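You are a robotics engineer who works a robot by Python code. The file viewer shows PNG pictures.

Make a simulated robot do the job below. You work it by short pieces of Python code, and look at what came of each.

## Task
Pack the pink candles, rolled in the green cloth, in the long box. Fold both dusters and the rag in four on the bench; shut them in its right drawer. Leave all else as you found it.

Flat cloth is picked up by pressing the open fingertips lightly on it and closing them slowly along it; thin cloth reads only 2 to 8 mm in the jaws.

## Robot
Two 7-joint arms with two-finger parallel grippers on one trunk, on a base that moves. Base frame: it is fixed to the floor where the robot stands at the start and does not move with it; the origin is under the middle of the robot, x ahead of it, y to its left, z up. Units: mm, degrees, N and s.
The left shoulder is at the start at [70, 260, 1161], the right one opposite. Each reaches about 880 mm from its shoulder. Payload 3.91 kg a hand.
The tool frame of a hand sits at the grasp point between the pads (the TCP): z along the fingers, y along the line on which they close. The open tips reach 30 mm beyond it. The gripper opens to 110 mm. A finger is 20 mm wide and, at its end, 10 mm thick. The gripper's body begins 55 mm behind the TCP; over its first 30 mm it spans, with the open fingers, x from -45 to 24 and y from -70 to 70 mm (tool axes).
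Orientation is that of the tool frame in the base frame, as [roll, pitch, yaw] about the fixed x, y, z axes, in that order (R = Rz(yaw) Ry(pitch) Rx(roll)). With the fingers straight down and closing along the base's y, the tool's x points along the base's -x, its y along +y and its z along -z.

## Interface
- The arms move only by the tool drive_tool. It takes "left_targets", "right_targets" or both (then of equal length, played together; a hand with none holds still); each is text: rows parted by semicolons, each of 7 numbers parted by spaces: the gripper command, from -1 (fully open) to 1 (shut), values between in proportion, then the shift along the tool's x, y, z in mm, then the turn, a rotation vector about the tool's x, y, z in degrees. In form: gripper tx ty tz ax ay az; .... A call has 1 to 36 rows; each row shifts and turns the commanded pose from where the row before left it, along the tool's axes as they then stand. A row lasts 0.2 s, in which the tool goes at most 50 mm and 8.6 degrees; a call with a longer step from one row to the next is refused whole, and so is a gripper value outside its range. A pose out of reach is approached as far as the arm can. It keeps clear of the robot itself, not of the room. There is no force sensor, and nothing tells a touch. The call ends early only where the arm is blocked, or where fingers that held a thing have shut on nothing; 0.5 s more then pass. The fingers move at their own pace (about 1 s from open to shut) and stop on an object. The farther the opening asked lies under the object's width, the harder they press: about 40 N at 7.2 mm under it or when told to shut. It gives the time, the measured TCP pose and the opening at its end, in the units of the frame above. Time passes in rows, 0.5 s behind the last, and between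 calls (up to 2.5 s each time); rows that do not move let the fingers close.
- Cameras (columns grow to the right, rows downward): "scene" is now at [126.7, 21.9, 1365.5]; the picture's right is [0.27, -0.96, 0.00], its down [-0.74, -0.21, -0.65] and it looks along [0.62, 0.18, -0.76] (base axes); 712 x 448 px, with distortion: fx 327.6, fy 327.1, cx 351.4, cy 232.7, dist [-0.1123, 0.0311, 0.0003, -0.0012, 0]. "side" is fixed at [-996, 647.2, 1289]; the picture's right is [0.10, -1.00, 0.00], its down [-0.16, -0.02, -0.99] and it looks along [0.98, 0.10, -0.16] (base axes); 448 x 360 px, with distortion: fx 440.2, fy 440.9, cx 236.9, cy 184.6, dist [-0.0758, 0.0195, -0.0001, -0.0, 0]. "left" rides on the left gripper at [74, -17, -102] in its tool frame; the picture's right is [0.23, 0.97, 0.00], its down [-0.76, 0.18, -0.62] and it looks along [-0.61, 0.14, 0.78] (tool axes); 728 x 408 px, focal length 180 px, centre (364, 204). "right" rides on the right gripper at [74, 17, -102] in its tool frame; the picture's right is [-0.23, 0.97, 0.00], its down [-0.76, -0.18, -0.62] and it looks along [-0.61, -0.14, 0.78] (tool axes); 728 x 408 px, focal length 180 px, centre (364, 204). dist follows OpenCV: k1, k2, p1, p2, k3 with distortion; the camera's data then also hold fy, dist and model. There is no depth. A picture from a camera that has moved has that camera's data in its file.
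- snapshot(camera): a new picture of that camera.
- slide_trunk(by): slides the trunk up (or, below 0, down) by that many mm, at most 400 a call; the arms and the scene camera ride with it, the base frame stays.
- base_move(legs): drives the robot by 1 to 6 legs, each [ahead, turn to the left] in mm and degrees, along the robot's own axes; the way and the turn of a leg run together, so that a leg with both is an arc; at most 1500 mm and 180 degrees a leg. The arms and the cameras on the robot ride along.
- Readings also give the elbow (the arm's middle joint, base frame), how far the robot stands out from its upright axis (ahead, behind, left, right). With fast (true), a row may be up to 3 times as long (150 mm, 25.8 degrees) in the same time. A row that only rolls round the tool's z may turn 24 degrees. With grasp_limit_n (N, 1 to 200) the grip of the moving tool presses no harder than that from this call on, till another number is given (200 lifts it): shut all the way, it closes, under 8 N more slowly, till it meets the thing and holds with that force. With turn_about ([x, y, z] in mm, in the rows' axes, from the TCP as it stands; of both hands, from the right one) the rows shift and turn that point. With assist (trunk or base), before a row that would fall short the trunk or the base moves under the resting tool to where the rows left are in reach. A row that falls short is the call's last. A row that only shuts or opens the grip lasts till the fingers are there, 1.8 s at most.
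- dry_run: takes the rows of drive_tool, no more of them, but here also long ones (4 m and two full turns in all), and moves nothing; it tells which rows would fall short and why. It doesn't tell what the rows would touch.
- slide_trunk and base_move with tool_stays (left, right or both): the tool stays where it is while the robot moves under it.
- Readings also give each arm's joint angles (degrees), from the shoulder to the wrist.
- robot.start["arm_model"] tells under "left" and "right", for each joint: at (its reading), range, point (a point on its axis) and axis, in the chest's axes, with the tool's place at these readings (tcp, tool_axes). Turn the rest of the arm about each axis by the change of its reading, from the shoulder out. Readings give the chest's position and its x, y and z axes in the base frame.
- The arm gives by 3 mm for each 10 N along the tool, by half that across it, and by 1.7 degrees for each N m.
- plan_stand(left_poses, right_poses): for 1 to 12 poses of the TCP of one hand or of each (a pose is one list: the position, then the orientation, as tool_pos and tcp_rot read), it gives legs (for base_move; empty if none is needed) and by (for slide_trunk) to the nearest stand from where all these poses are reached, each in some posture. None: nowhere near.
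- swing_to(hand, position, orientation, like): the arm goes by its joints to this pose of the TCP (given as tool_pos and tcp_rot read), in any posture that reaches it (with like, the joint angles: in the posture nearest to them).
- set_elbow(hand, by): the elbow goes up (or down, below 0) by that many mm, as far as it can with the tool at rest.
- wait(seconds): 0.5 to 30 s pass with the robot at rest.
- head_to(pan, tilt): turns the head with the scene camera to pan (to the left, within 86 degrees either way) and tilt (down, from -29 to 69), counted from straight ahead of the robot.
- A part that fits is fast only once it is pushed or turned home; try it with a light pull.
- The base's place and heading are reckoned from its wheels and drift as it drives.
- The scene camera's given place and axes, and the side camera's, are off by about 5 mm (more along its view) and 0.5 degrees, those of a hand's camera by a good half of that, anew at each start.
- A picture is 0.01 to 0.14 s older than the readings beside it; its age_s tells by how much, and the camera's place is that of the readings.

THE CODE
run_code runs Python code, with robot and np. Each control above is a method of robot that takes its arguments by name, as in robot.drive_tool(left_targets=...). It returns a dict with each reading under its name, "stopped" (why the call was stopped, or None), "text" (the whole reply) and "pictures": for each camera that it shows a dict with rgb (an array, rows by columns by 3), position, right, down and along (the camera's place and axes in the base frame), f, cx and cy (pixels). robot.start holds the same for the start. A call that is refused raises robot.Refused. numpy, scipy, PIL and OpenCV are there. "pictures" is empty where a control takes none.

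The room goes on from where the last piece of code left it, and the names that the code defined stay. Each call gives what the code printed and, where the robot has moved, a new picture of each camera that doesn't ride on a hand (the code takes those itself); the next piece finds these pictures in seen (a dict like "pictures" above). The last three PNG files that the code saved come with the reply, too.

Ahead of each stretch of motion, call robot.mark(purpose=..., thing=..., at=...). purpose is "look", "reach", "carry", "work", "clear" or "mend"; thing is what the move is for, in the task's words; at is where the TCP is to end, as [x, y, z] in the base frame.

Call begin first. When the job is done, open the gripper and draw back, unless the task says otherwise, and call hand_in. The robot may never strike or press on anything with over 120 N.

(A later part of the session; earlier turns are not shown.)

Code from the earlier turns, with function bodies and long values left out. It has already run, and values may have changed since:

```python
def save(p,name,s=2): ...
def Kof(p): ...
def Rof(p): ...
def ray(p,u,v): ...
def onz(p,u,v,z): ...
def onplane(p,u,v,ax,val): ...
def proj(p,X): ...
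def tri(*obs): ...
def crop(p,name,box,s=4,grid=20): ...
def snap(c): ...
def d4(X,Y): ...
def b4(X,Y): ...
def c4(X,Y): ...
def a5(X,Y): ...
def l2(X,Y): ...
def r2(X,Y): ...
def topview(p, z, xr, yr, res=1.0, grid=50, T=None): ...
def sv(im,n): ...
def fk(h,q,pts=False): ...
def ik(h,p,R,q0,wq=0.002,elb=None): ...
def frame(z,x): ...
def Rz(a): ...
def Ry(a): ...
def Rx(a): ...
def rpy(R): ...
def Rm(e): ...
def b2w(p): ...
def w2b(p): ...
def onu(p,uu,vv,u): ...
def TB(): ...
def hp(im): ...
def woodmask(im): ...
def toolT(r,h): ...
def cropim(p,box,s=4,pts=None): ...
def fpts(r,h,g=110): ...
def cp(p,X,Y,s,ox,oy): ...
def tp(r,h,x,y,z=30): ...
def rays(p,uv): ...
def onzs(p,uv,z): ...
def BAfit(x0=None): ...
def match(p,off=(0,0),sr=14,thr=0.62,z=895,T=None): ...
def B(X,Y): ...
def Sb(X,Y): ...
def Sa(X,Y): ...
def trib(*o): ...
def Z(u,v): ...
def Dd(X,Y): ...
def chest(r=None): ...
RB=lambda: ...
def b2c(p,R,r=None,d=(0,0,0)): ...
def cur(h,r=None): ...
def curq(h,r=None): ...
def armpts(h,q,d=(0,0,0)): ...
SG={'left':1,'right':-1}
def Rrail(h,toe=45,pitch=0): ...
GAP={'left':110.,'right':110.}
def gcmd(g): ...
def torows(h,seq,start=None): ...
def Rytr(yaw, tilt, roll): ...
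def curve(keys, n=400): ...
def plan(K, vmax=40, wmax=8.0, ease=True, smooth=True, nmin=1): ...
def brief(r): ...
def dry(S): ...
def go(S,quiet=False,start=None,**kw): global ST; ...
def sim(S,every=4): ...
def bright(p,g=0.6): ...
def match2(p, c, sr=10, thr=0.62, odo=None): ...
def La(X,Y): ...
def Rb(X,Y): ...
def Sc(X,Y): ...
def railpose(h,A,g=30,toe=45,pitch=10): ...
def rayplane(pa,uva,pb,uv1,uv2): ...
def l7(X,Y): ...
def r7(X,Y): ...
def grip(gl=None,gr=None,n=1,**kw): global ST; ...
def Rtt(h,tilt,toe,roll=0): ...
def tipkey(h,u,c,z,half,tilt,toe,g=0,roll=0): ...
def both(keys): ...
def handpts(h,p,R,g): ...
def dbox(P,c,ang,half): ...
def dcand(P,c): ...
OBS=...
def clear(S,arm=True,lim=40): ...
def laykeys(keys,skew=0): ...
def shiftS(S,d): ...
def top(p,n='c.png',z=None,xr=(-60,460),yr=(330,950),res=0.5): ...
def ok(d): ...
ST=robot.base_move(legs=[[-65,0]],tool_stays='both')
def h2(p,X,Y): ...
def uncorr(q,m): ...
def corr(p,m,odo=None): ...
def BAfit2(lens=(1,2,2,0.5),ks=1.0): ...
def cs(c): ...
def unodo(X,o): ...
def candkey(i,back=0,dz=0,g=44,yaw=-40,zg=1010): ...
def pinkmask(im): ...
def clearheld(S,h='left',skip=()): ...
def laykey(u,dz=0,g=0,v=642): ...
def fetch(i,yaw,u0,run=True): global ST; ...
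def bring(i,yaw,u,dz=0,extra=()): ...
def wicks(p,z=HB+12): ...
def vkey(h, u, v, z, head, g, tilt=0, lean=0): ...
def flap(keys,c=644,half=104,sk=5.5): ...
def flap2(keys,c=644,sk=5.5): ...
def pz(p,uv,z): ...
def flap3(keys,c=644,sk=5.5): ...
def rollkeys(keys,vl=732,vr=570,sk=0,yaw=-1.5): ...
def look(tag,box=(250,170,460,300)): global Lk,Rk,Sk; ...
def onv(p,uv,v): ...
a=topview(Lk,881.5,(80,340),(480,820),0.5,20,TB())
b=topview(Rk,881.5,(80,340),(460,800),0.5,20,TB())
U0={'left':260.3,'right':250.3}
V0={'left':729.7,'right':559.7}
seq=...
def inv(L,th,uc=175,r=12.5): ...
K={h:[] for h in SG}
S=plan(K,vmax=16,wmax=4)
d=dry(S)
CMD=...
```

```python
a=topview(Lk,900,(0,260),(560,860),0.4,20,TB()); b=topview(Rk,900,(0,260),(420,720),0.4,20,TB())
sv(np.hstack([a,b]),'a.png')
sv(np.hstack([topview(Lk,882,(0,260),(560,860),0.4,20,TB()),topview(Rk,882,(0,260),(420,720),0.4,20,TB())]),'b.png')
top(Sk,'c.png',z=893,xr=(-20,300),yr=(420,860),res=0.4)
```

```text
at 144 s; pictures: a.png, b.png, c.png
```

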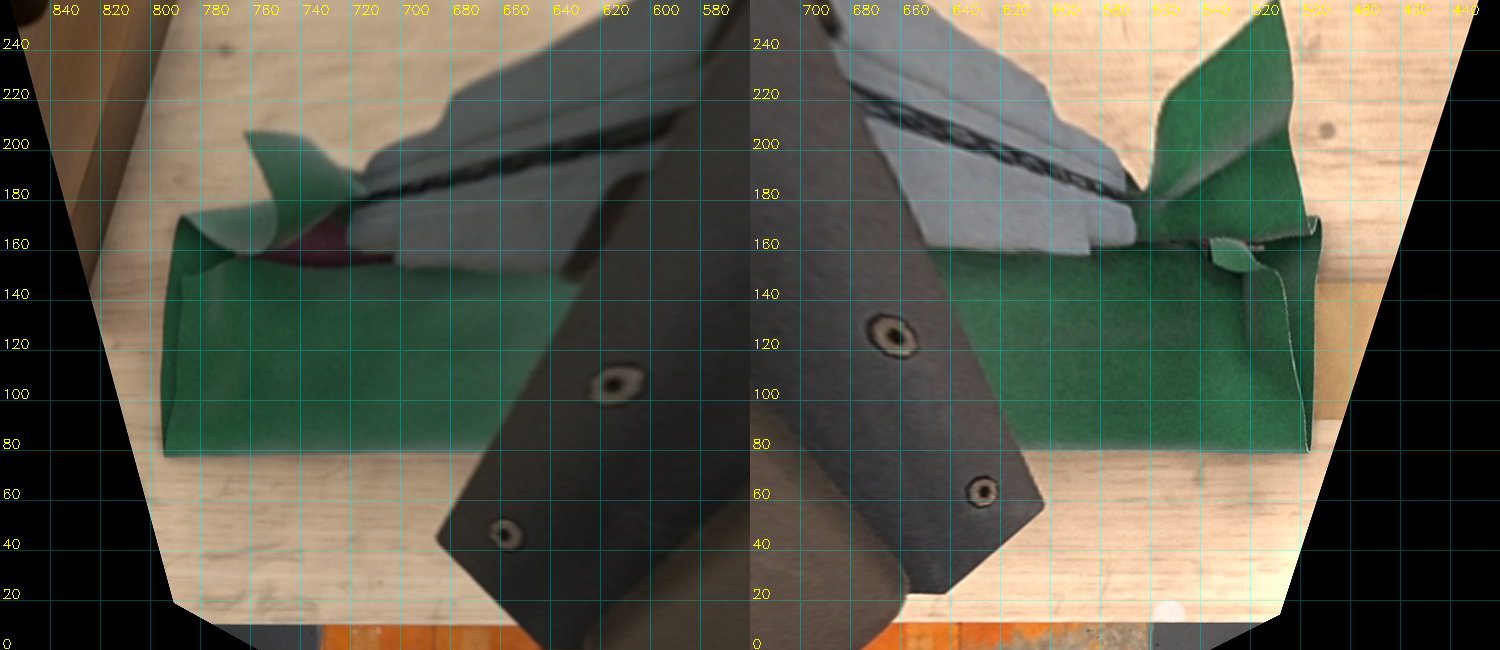

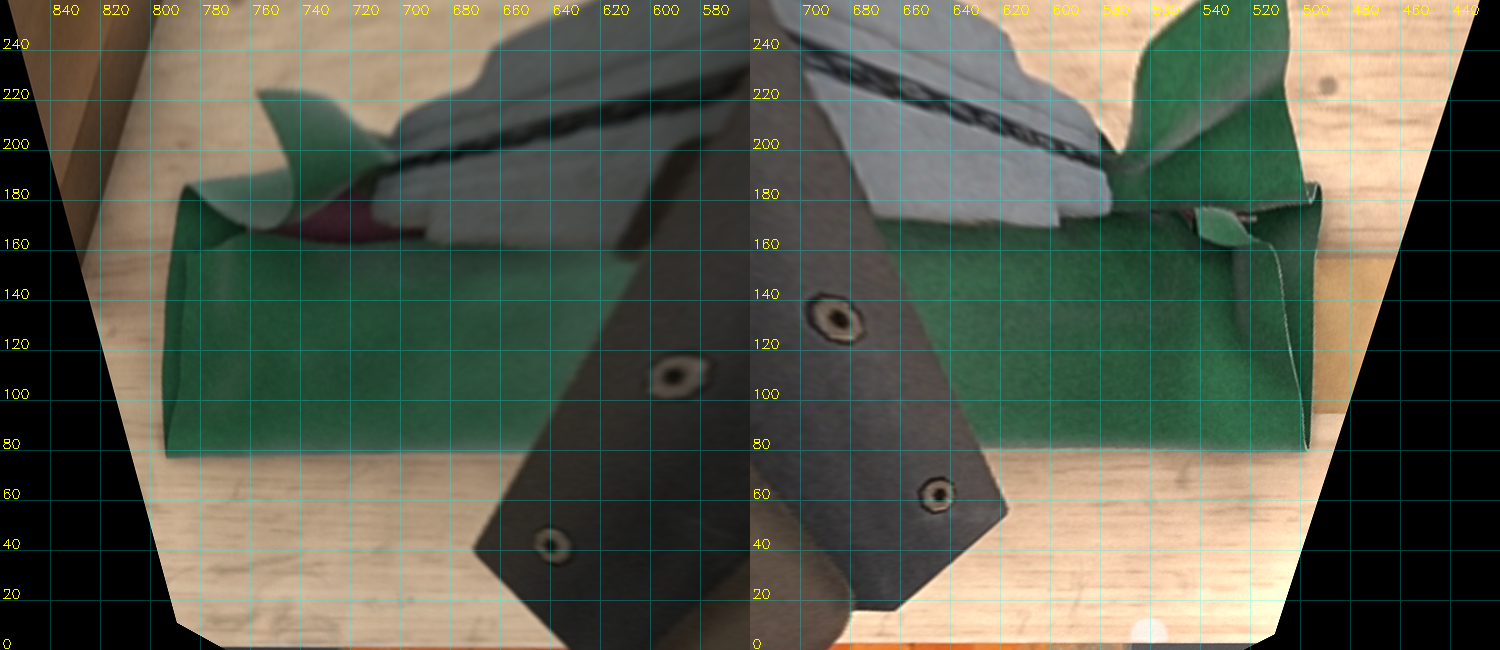

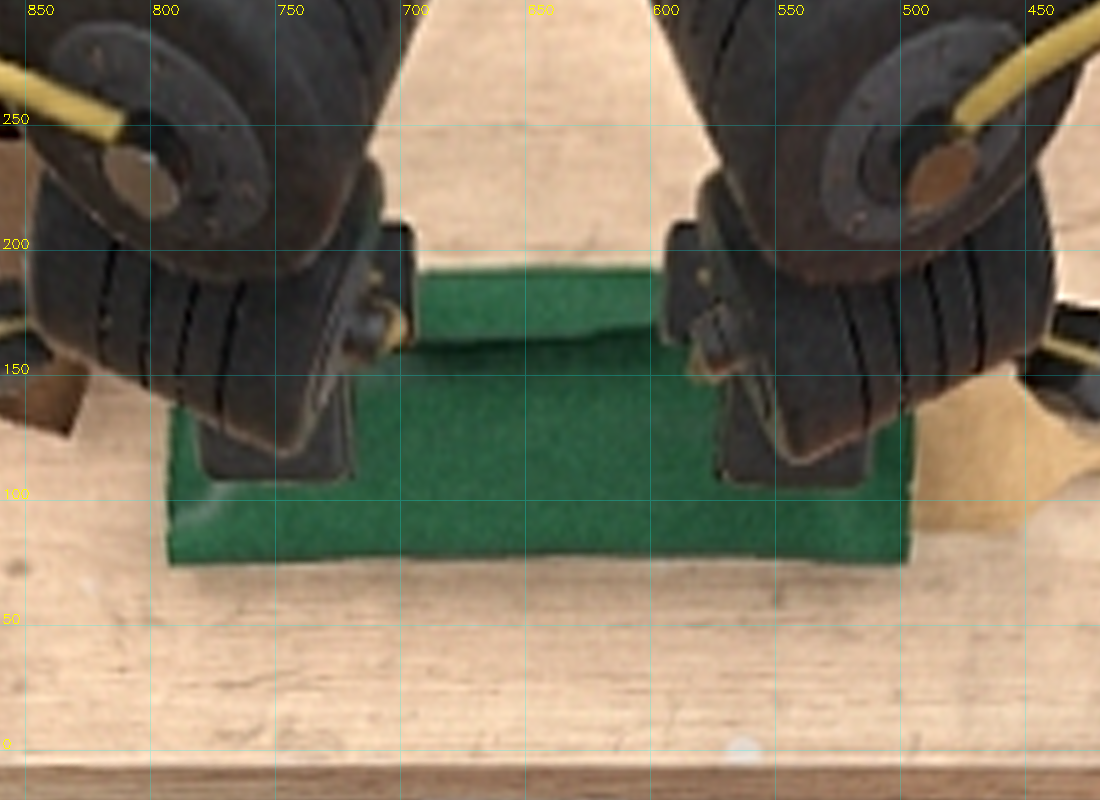

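```python
K={h:[vkey(h,u+du,V0[h],z,-1.5+SG[h]*90,0,tl) for u,z,tl in((140,924,34),(128,918,38),(119,916,40))] for h,du in(('left',0),('right',4))}
S=plan(K,vmax=10,wmax=3); clear(S); d=dry(S)
if ok(d['text']):
    go(S); look(0)
    sv(np.hstack([topview(Lk,903,(0,260),(560,860),0.4,20,TB()),topview(Rk,903,(0,260),(420,720),0.4,20,TB())]),'c.png')
```

```text
left {'bench': (29.5, 5)} ikerr 0.0 qmin [  92.  -17. -140.  116.  -79.  -49.  114.] qmax [  94.    1. -123.  121.  -72.  -40.  147.]
right {'bench': (29.5, 5)} ikerr 0.0 qmin [  92.  -15. -142.  118.  -79.  -51.  119.] qmax [  94.    4. -124.  123.  -72.  -42.  152.]
6 rows: left hand would fall short: row 3, 4, 5 (row 3: the arm would meet the other arm; short by 6.0 mm and 1.0 degrees; another posture of the arm reaches the last pose; with assist the robot looks for a place from which the rows are in reach)
at 144 s; pictures: scene, side
```

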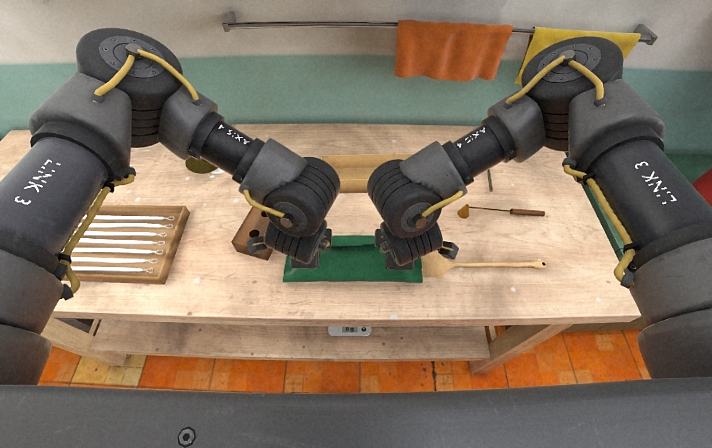

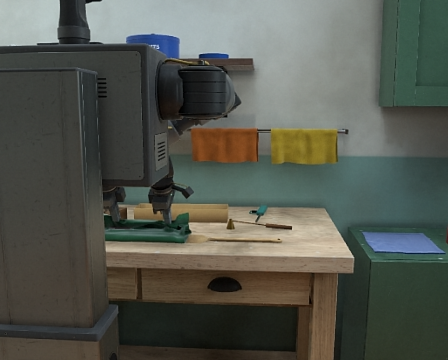

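```python
K={h:[vkey(h,u+du,V0[h],z,-1.5+SG[h]*90,0,tl,ln) for u,z,tl,ln in((140,923,29,2),(128,917,28,4),(119,915,27,5))] for h,du in(('left',0),('right',4))}
S=plan(K,vmax=10,wmax=3); clear(S); d=dry(S)
if ok(d['text']):
    go(S); look(0)
    sv(np.hstack([topview(Lk,903,(0,260),(560,860),0.4,20,TB()),topview(Rk,903,(0,260),(420,720),0.4,20,TB())]),'c.png')
```

```text
left {'bench': (29.9, 5)} ikerr 0.0 qmin [  90.    2. -123.  115.  -70.  -43.  110.] qmax [  92.    5. -123.  120.  -67.  -39.  112.]
right {'bench': (29.7, 5)} ikerr 0.0 qmin [  89.    5. -123.  117.  -71.  -44.  113.] qmax [  92.    9. -123.  122.  -68.  -41.  116.]
6 rows: every row is in reach
left [104.7 731.8 941.1] z [ 45.  -9. -89.] x [  6. 100.  -7.] gap 1.8 q [  91.    4. -123.  121.  -67.  -43.  112.] elb [ 109.  920. 1304.]
right [109.6 556.1 941.3] z [ 45.   9. -89.] x [   1. -100.   -9.] gap 1.8 q [  90.    9. -123.  123.  -68.  -44.  114.] elb [ 116.  366. 1299.]
t 145.8 stopped None chest [-336.5  649.7 1316.2]
at 146 s; pictures: scene, side, a.png, b.png, c.png
```

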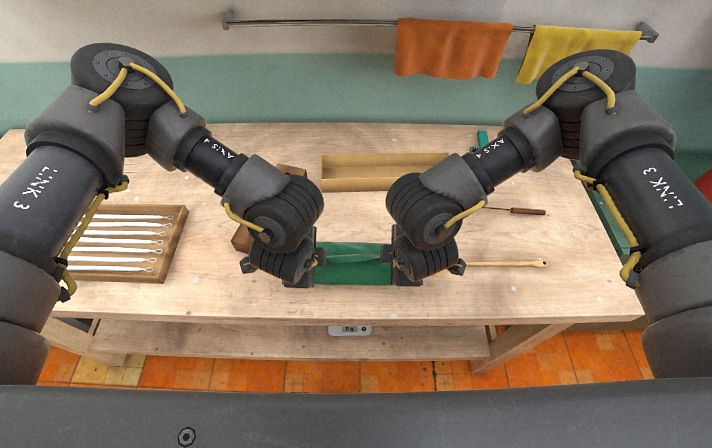

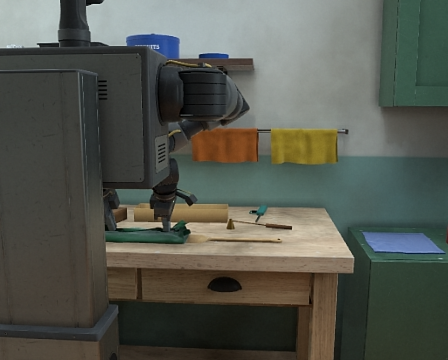

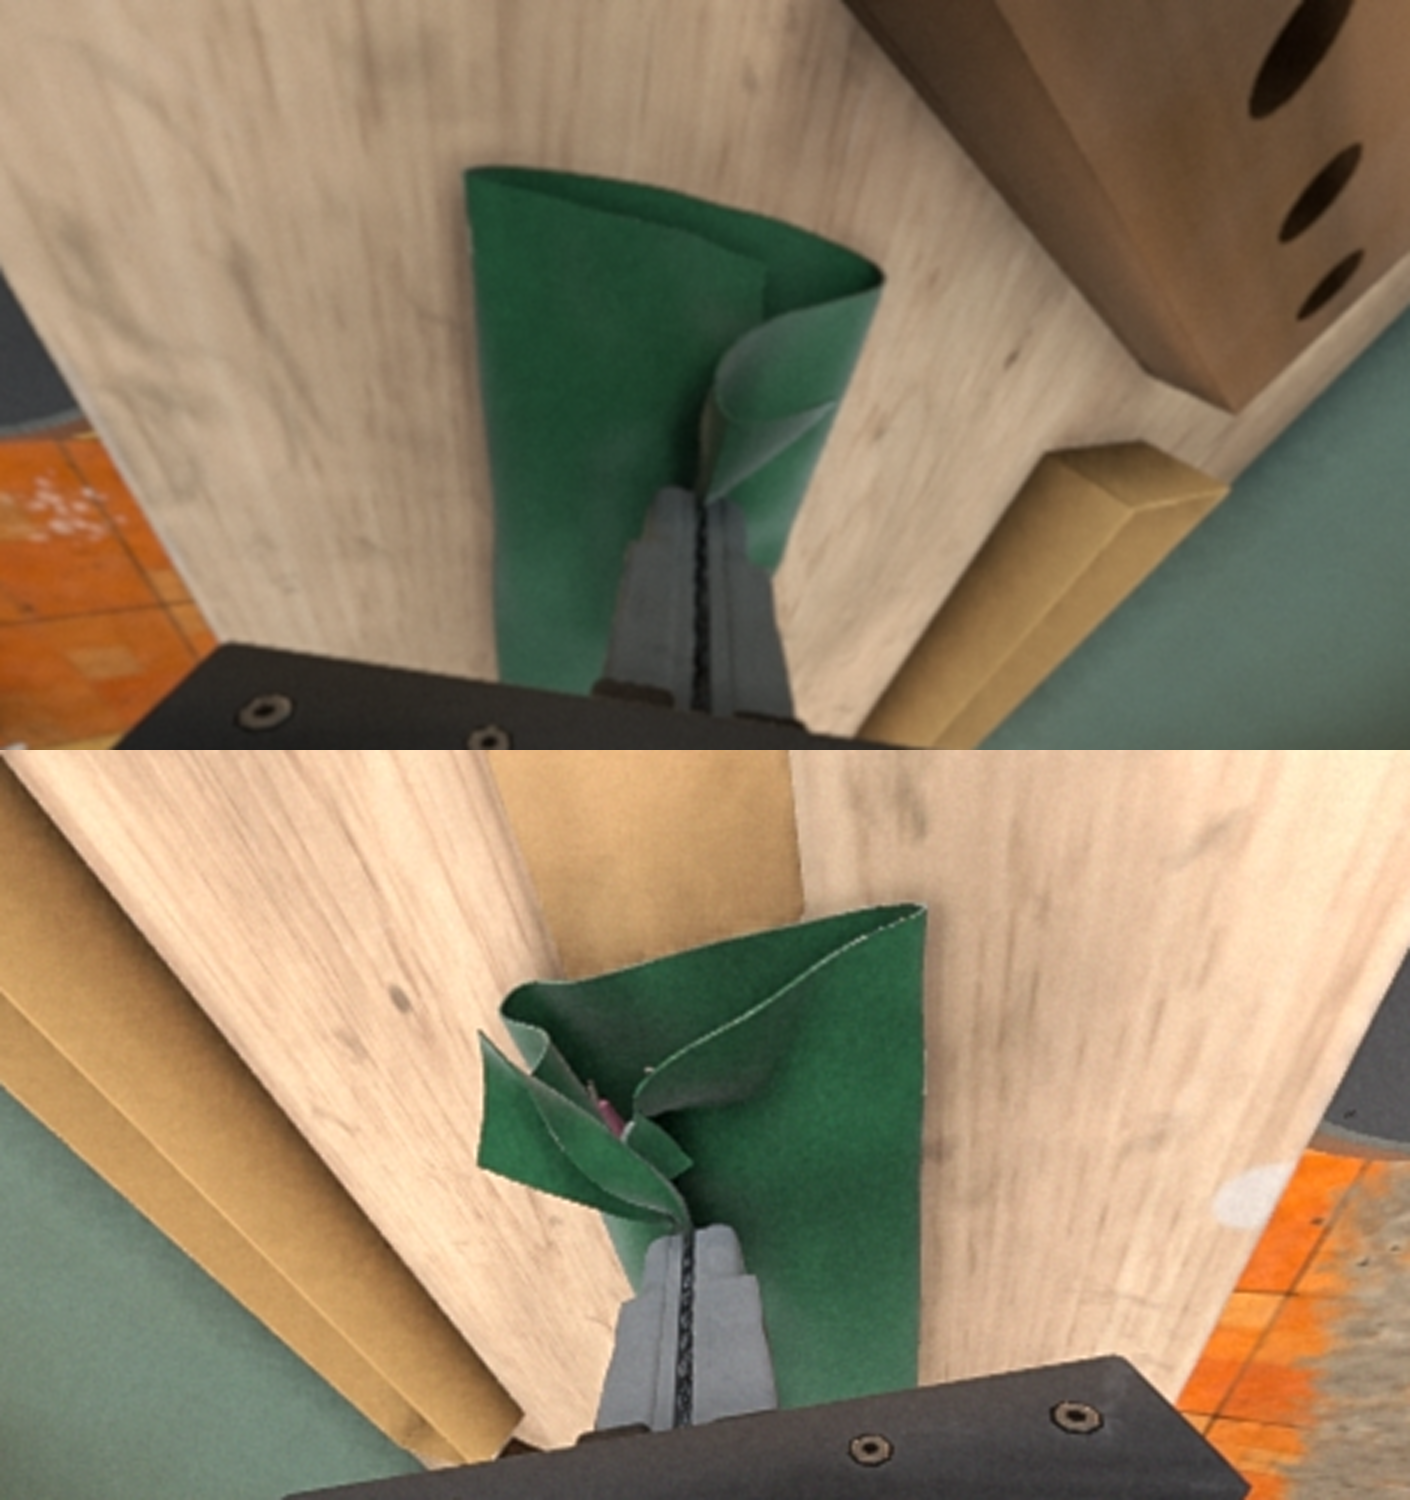

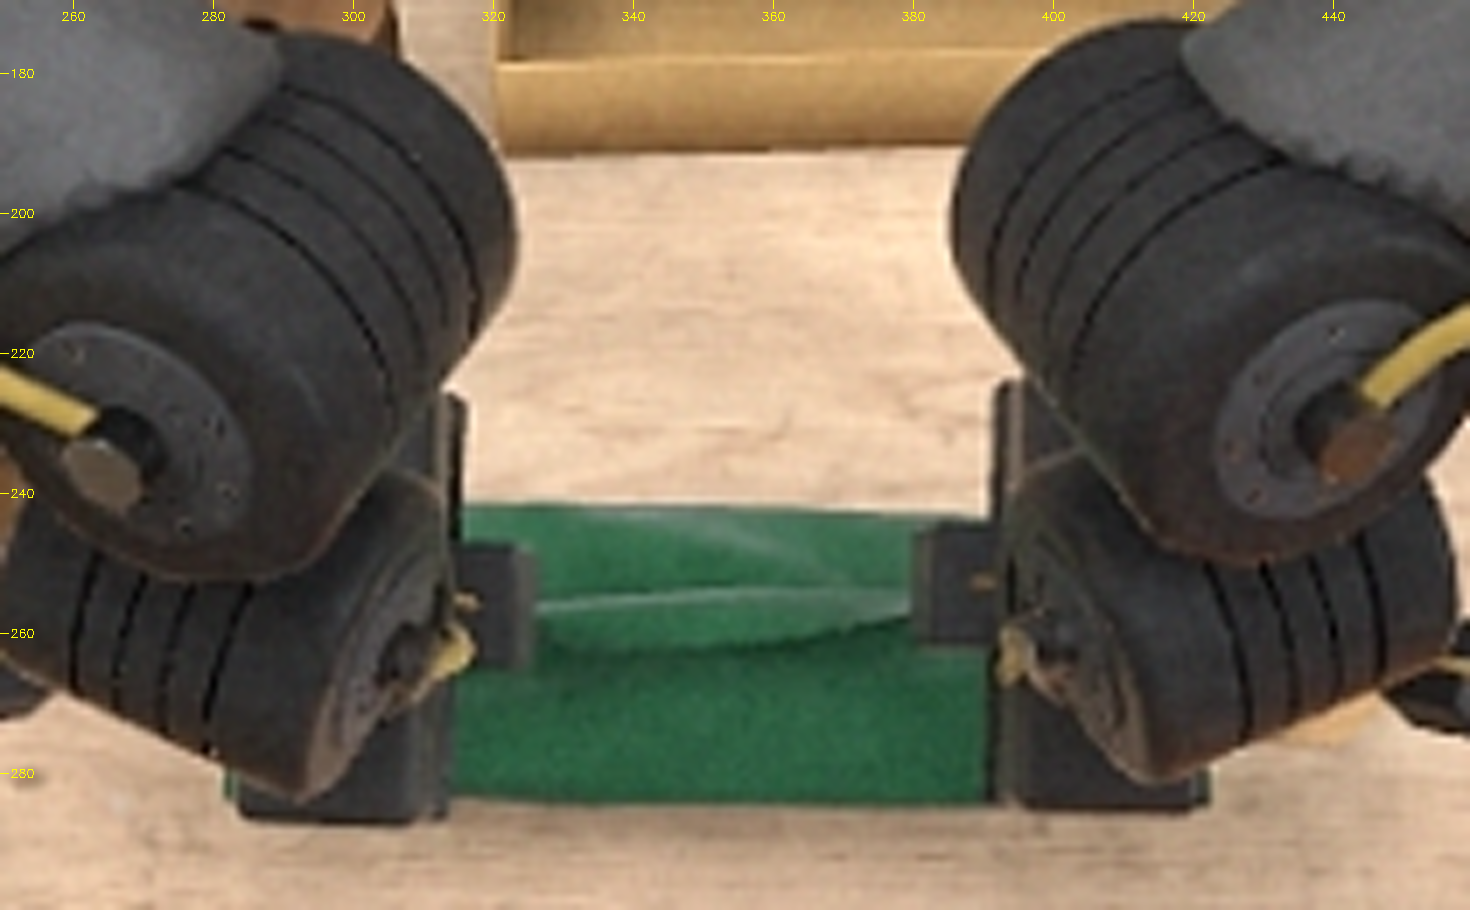

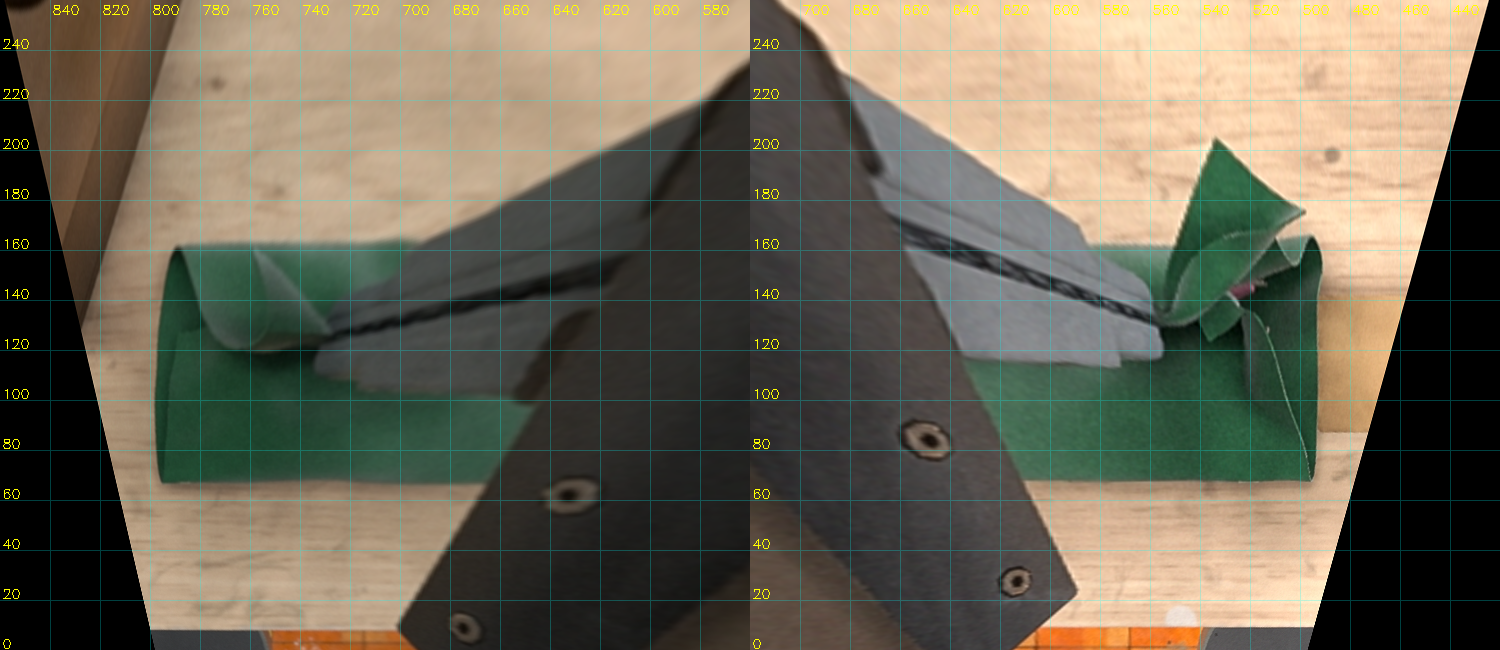

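```python
K={h:[vkey(h,u+du,V0[h]+SG[h]*dv,z,-1.5+SG[h]*90,0,tl,ln) for u,dv,z,tl,ln in((106,0.5,914,25,5.5),(93,1,914,23,6))] for h,du in(('left',0),('right',3))}
S=plan(K,vmax=8,wmax=3); clear(S); d=dry(S)
if ok(d['text']):
    go(S); look(0)
    sv(np.hstack([topview(Lk,903,(0,260),(560,860),0.4,20,TB()),topview(Rk,903,(0,260),(420,720),0.4,20,TB())]),'c.png')
```

```text
left {'bench': (29.1, 2)} ikerr 0.0 qmin [  91.    5. -123.  121.  -66.  -42.  112.] qmax [  91.    5. -123.  124.  -66.  -40.  112.]
right {'bench': (28.9, 2)} ikerr 0.0 qmin [  90.    9. -123.  123.  -68.  -44.  114.] qmax [  90.    9. -122.  126.  -67.  -42.  116.]
5 rows: every row is in reach
left [ 81.4 734.2 941.8] z [ 39. -11. -91.] x [ 7. 99. -9.] gap 1.8 q [  90.    5. -122.  124.  -66.  -41.  113.] elb [ 108.  927. 1302.]
right [ 84.1 556.9 941.8] z [ 39.  10. -92.] x [  2. -99. -10.] gap 1.8 q [  90.    9. -122.  126.  -68.  -42.  116.] elb [ 116.  363. 1298.]
t 147.2 stopped None chest [-336.6  650.6 1316.2]
at 147 s; pictures: scene, side, a.png, b.png, c.png
```

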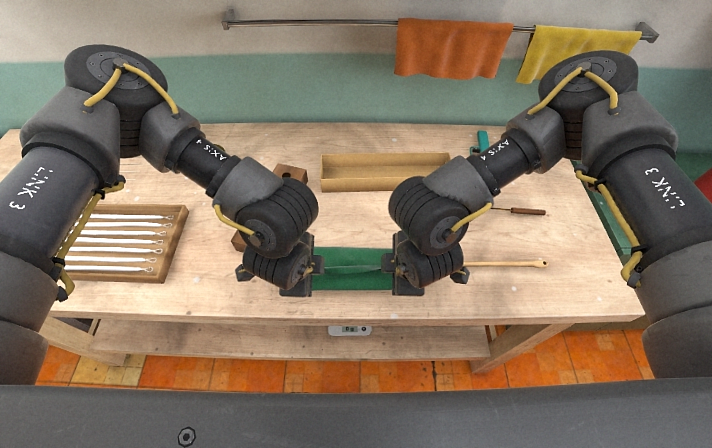

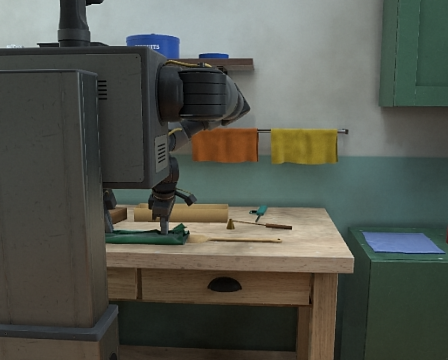

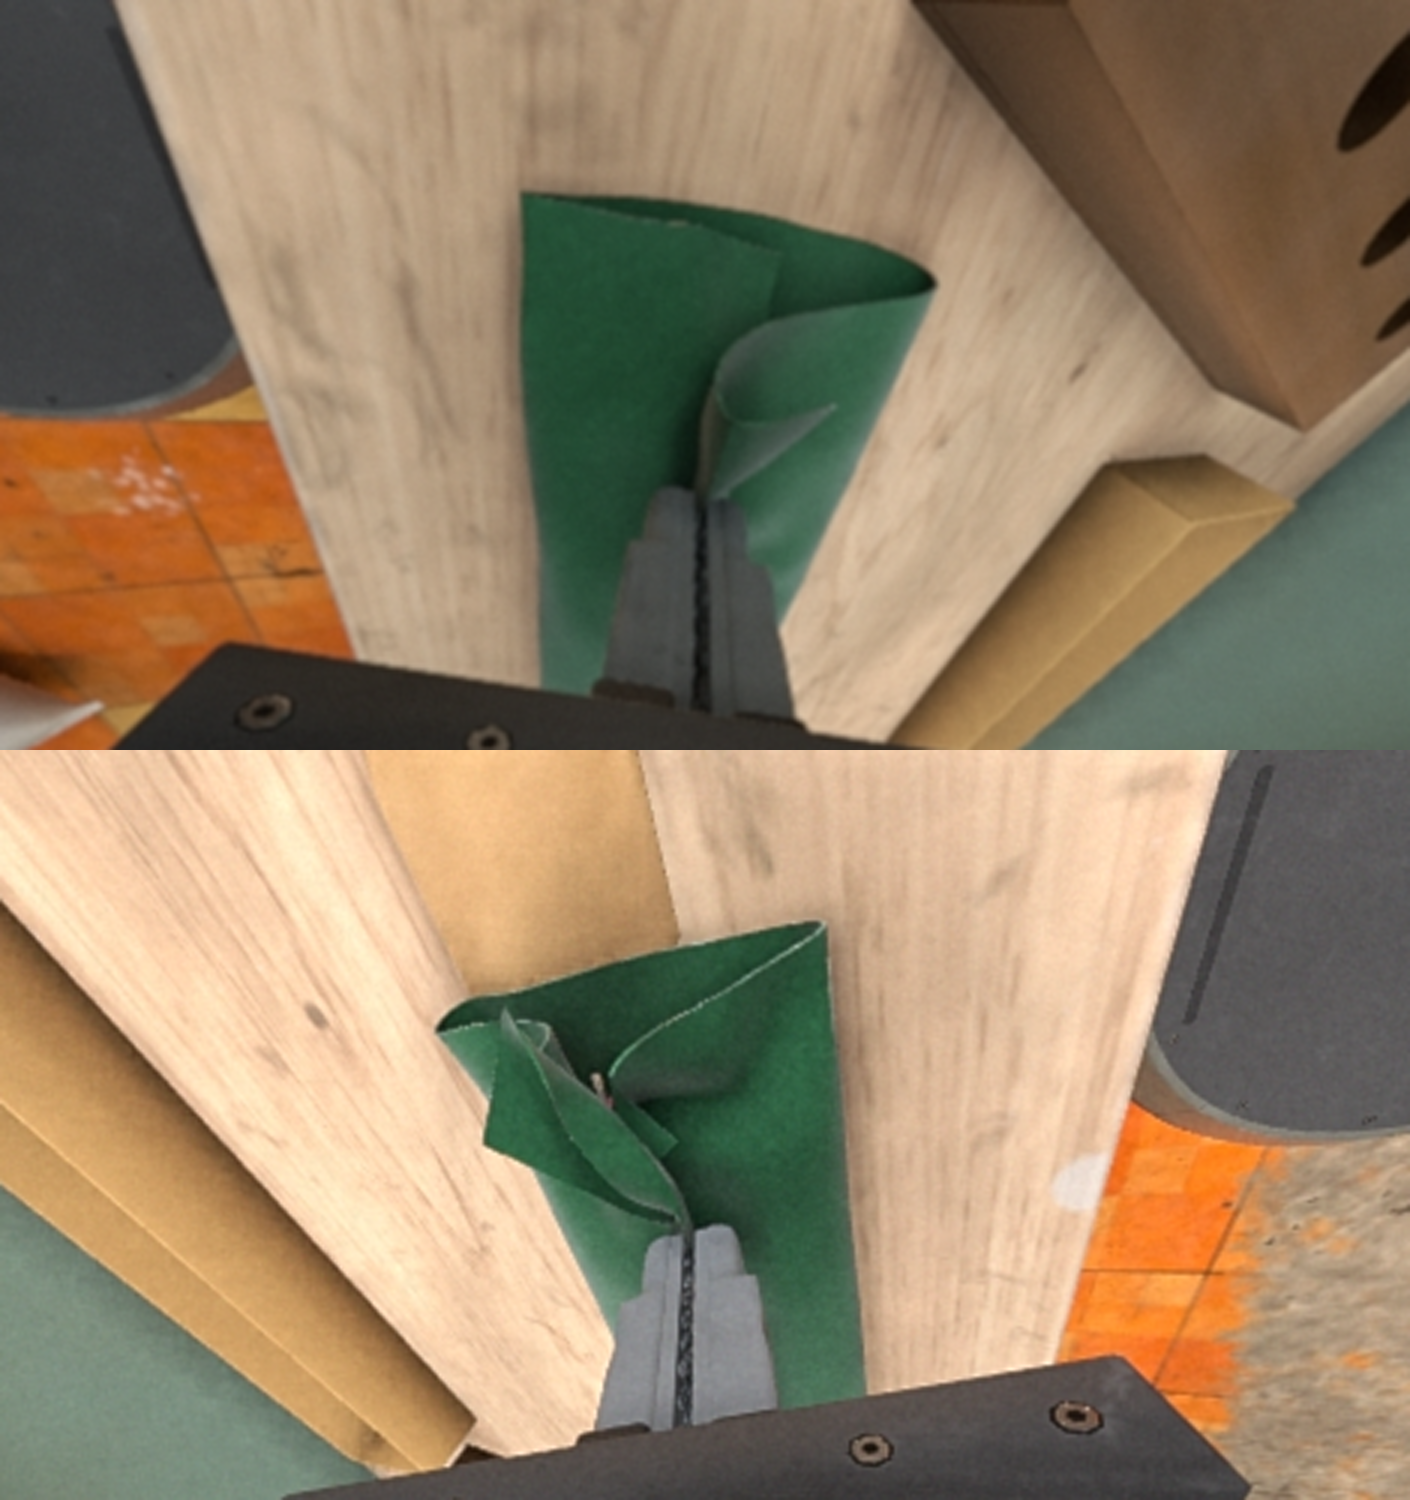

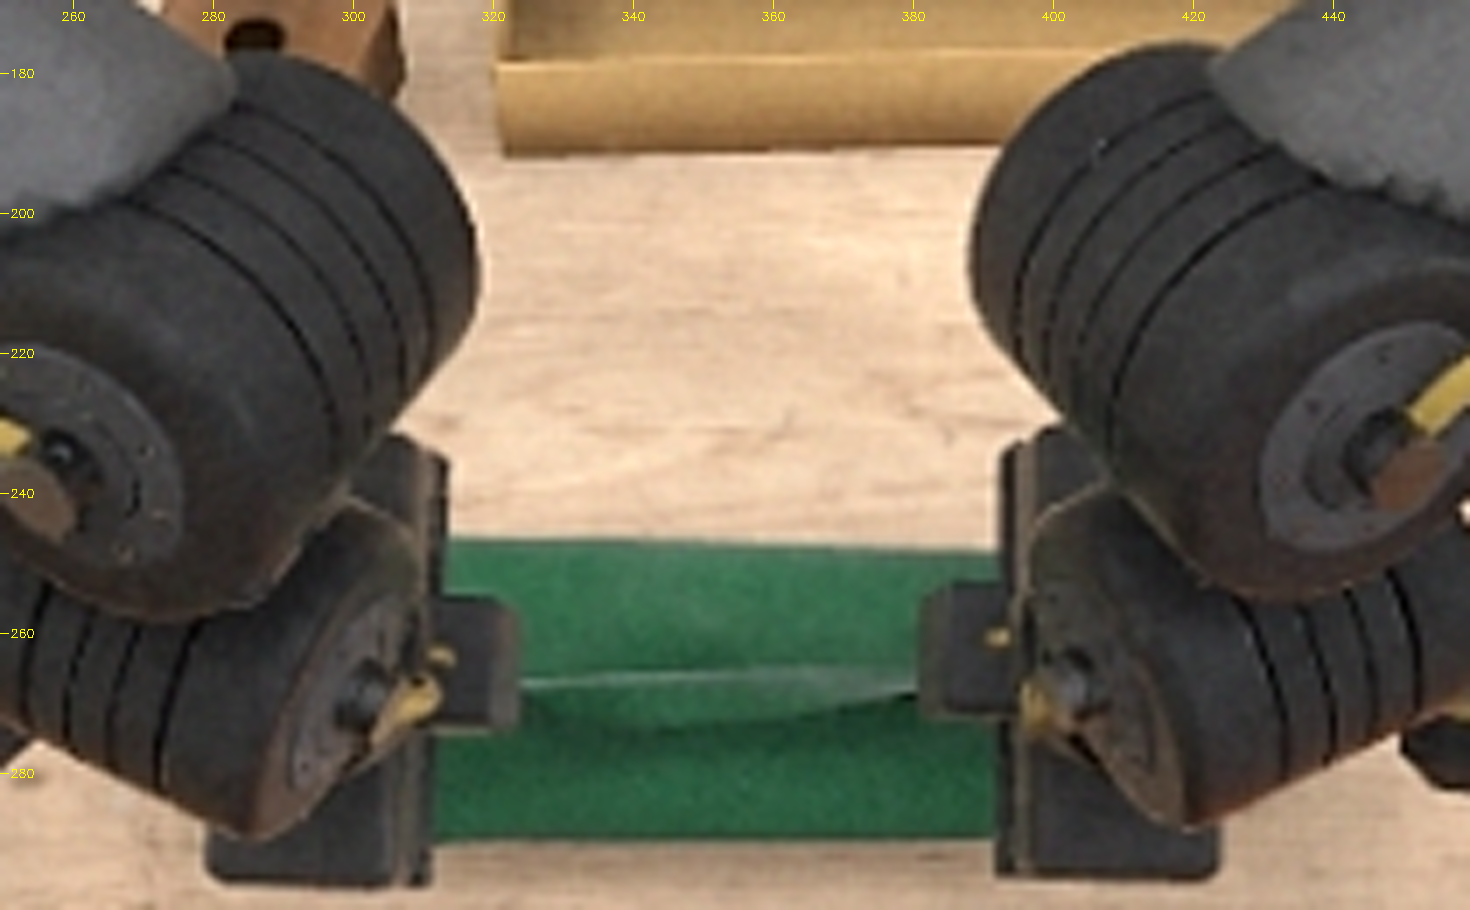

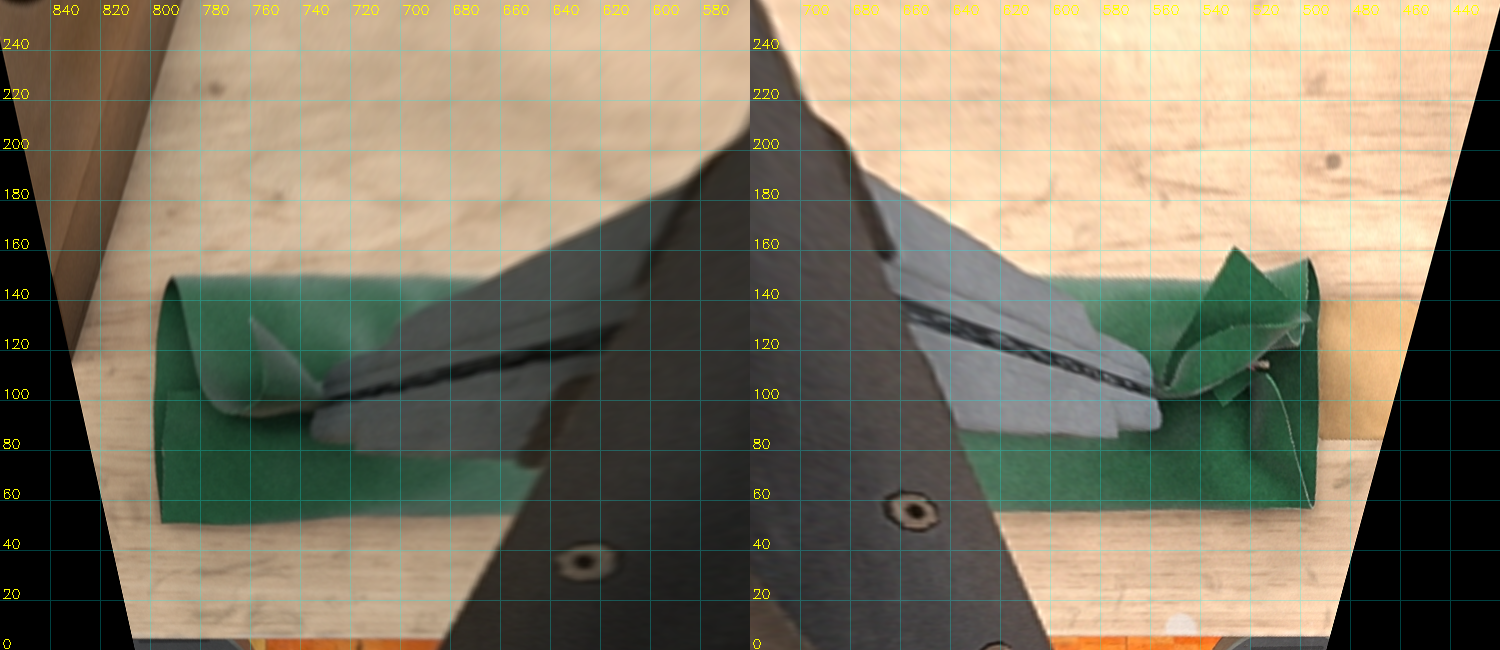

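```python
seq=[(92,0,914,8,23),(90,0,915,18,22),(84,1,915,20,20),(74,3,914,20,17),(62,6,912,20,13),(50,9,909,20,9),(42,11,905,20,6)]
S={h:[vkey(h,u+du,V0[h]+SG[h]*(1+dv),z,-1.5+SG[h]*90,g,tl,6) for u,dv,z,g,tl in seq] for h,du in(('left',0),('right',3))}
S={h:[S[h][0]]+S[h] for h in S}
clear(S); d=dry(S)
if ok(d['text']):
    go(S); look(0,(250,200,460,330))
    sv(np.hstack([topview(Lk,903,(-20,240),(560,860),0.4,20,TB()),topview(Rk,903,(-20,240),(420,720),0.4,20,TB())]),'c.png')
```

```text
left {'bench': (22.0, 7)} ikerr 0.0 qmin [  89.    5. -122.  124.  -66.  -40.  105.] qmax [  91.   11. -119.  125.  -61.  -24.  113.]
right {'bench': (22.0, 7)} ikerr 0.0 qmin [  89.    9. -122.  126.  -68.  -42.  108.] qmax [  90.   15. -119.  127.  -62.  -25.  116.]
8 rows: every row is in reach
left [ 39.6 745.1 935.1] z [ 10. -10. -99.] x [  4.  99. -10.] gap 20.0 q [  90.   11. -119.  124.  -61.  -23.  105.] elb [ 105.  964. 1300.]
right [ 41.7 544.3 934.7] z [ 11.  10. -99.] x [ -1. -99. -11.] gap 20.2 q [  89.   15. -119.  126.  -62.  -25.  108.] elb [ 110.  325. 1296.]
t 149.6 stopped None chest [-336.7  650.6 1317.4]
at 150 s; pictures: scene, side, a.png, b.png, c.png
```

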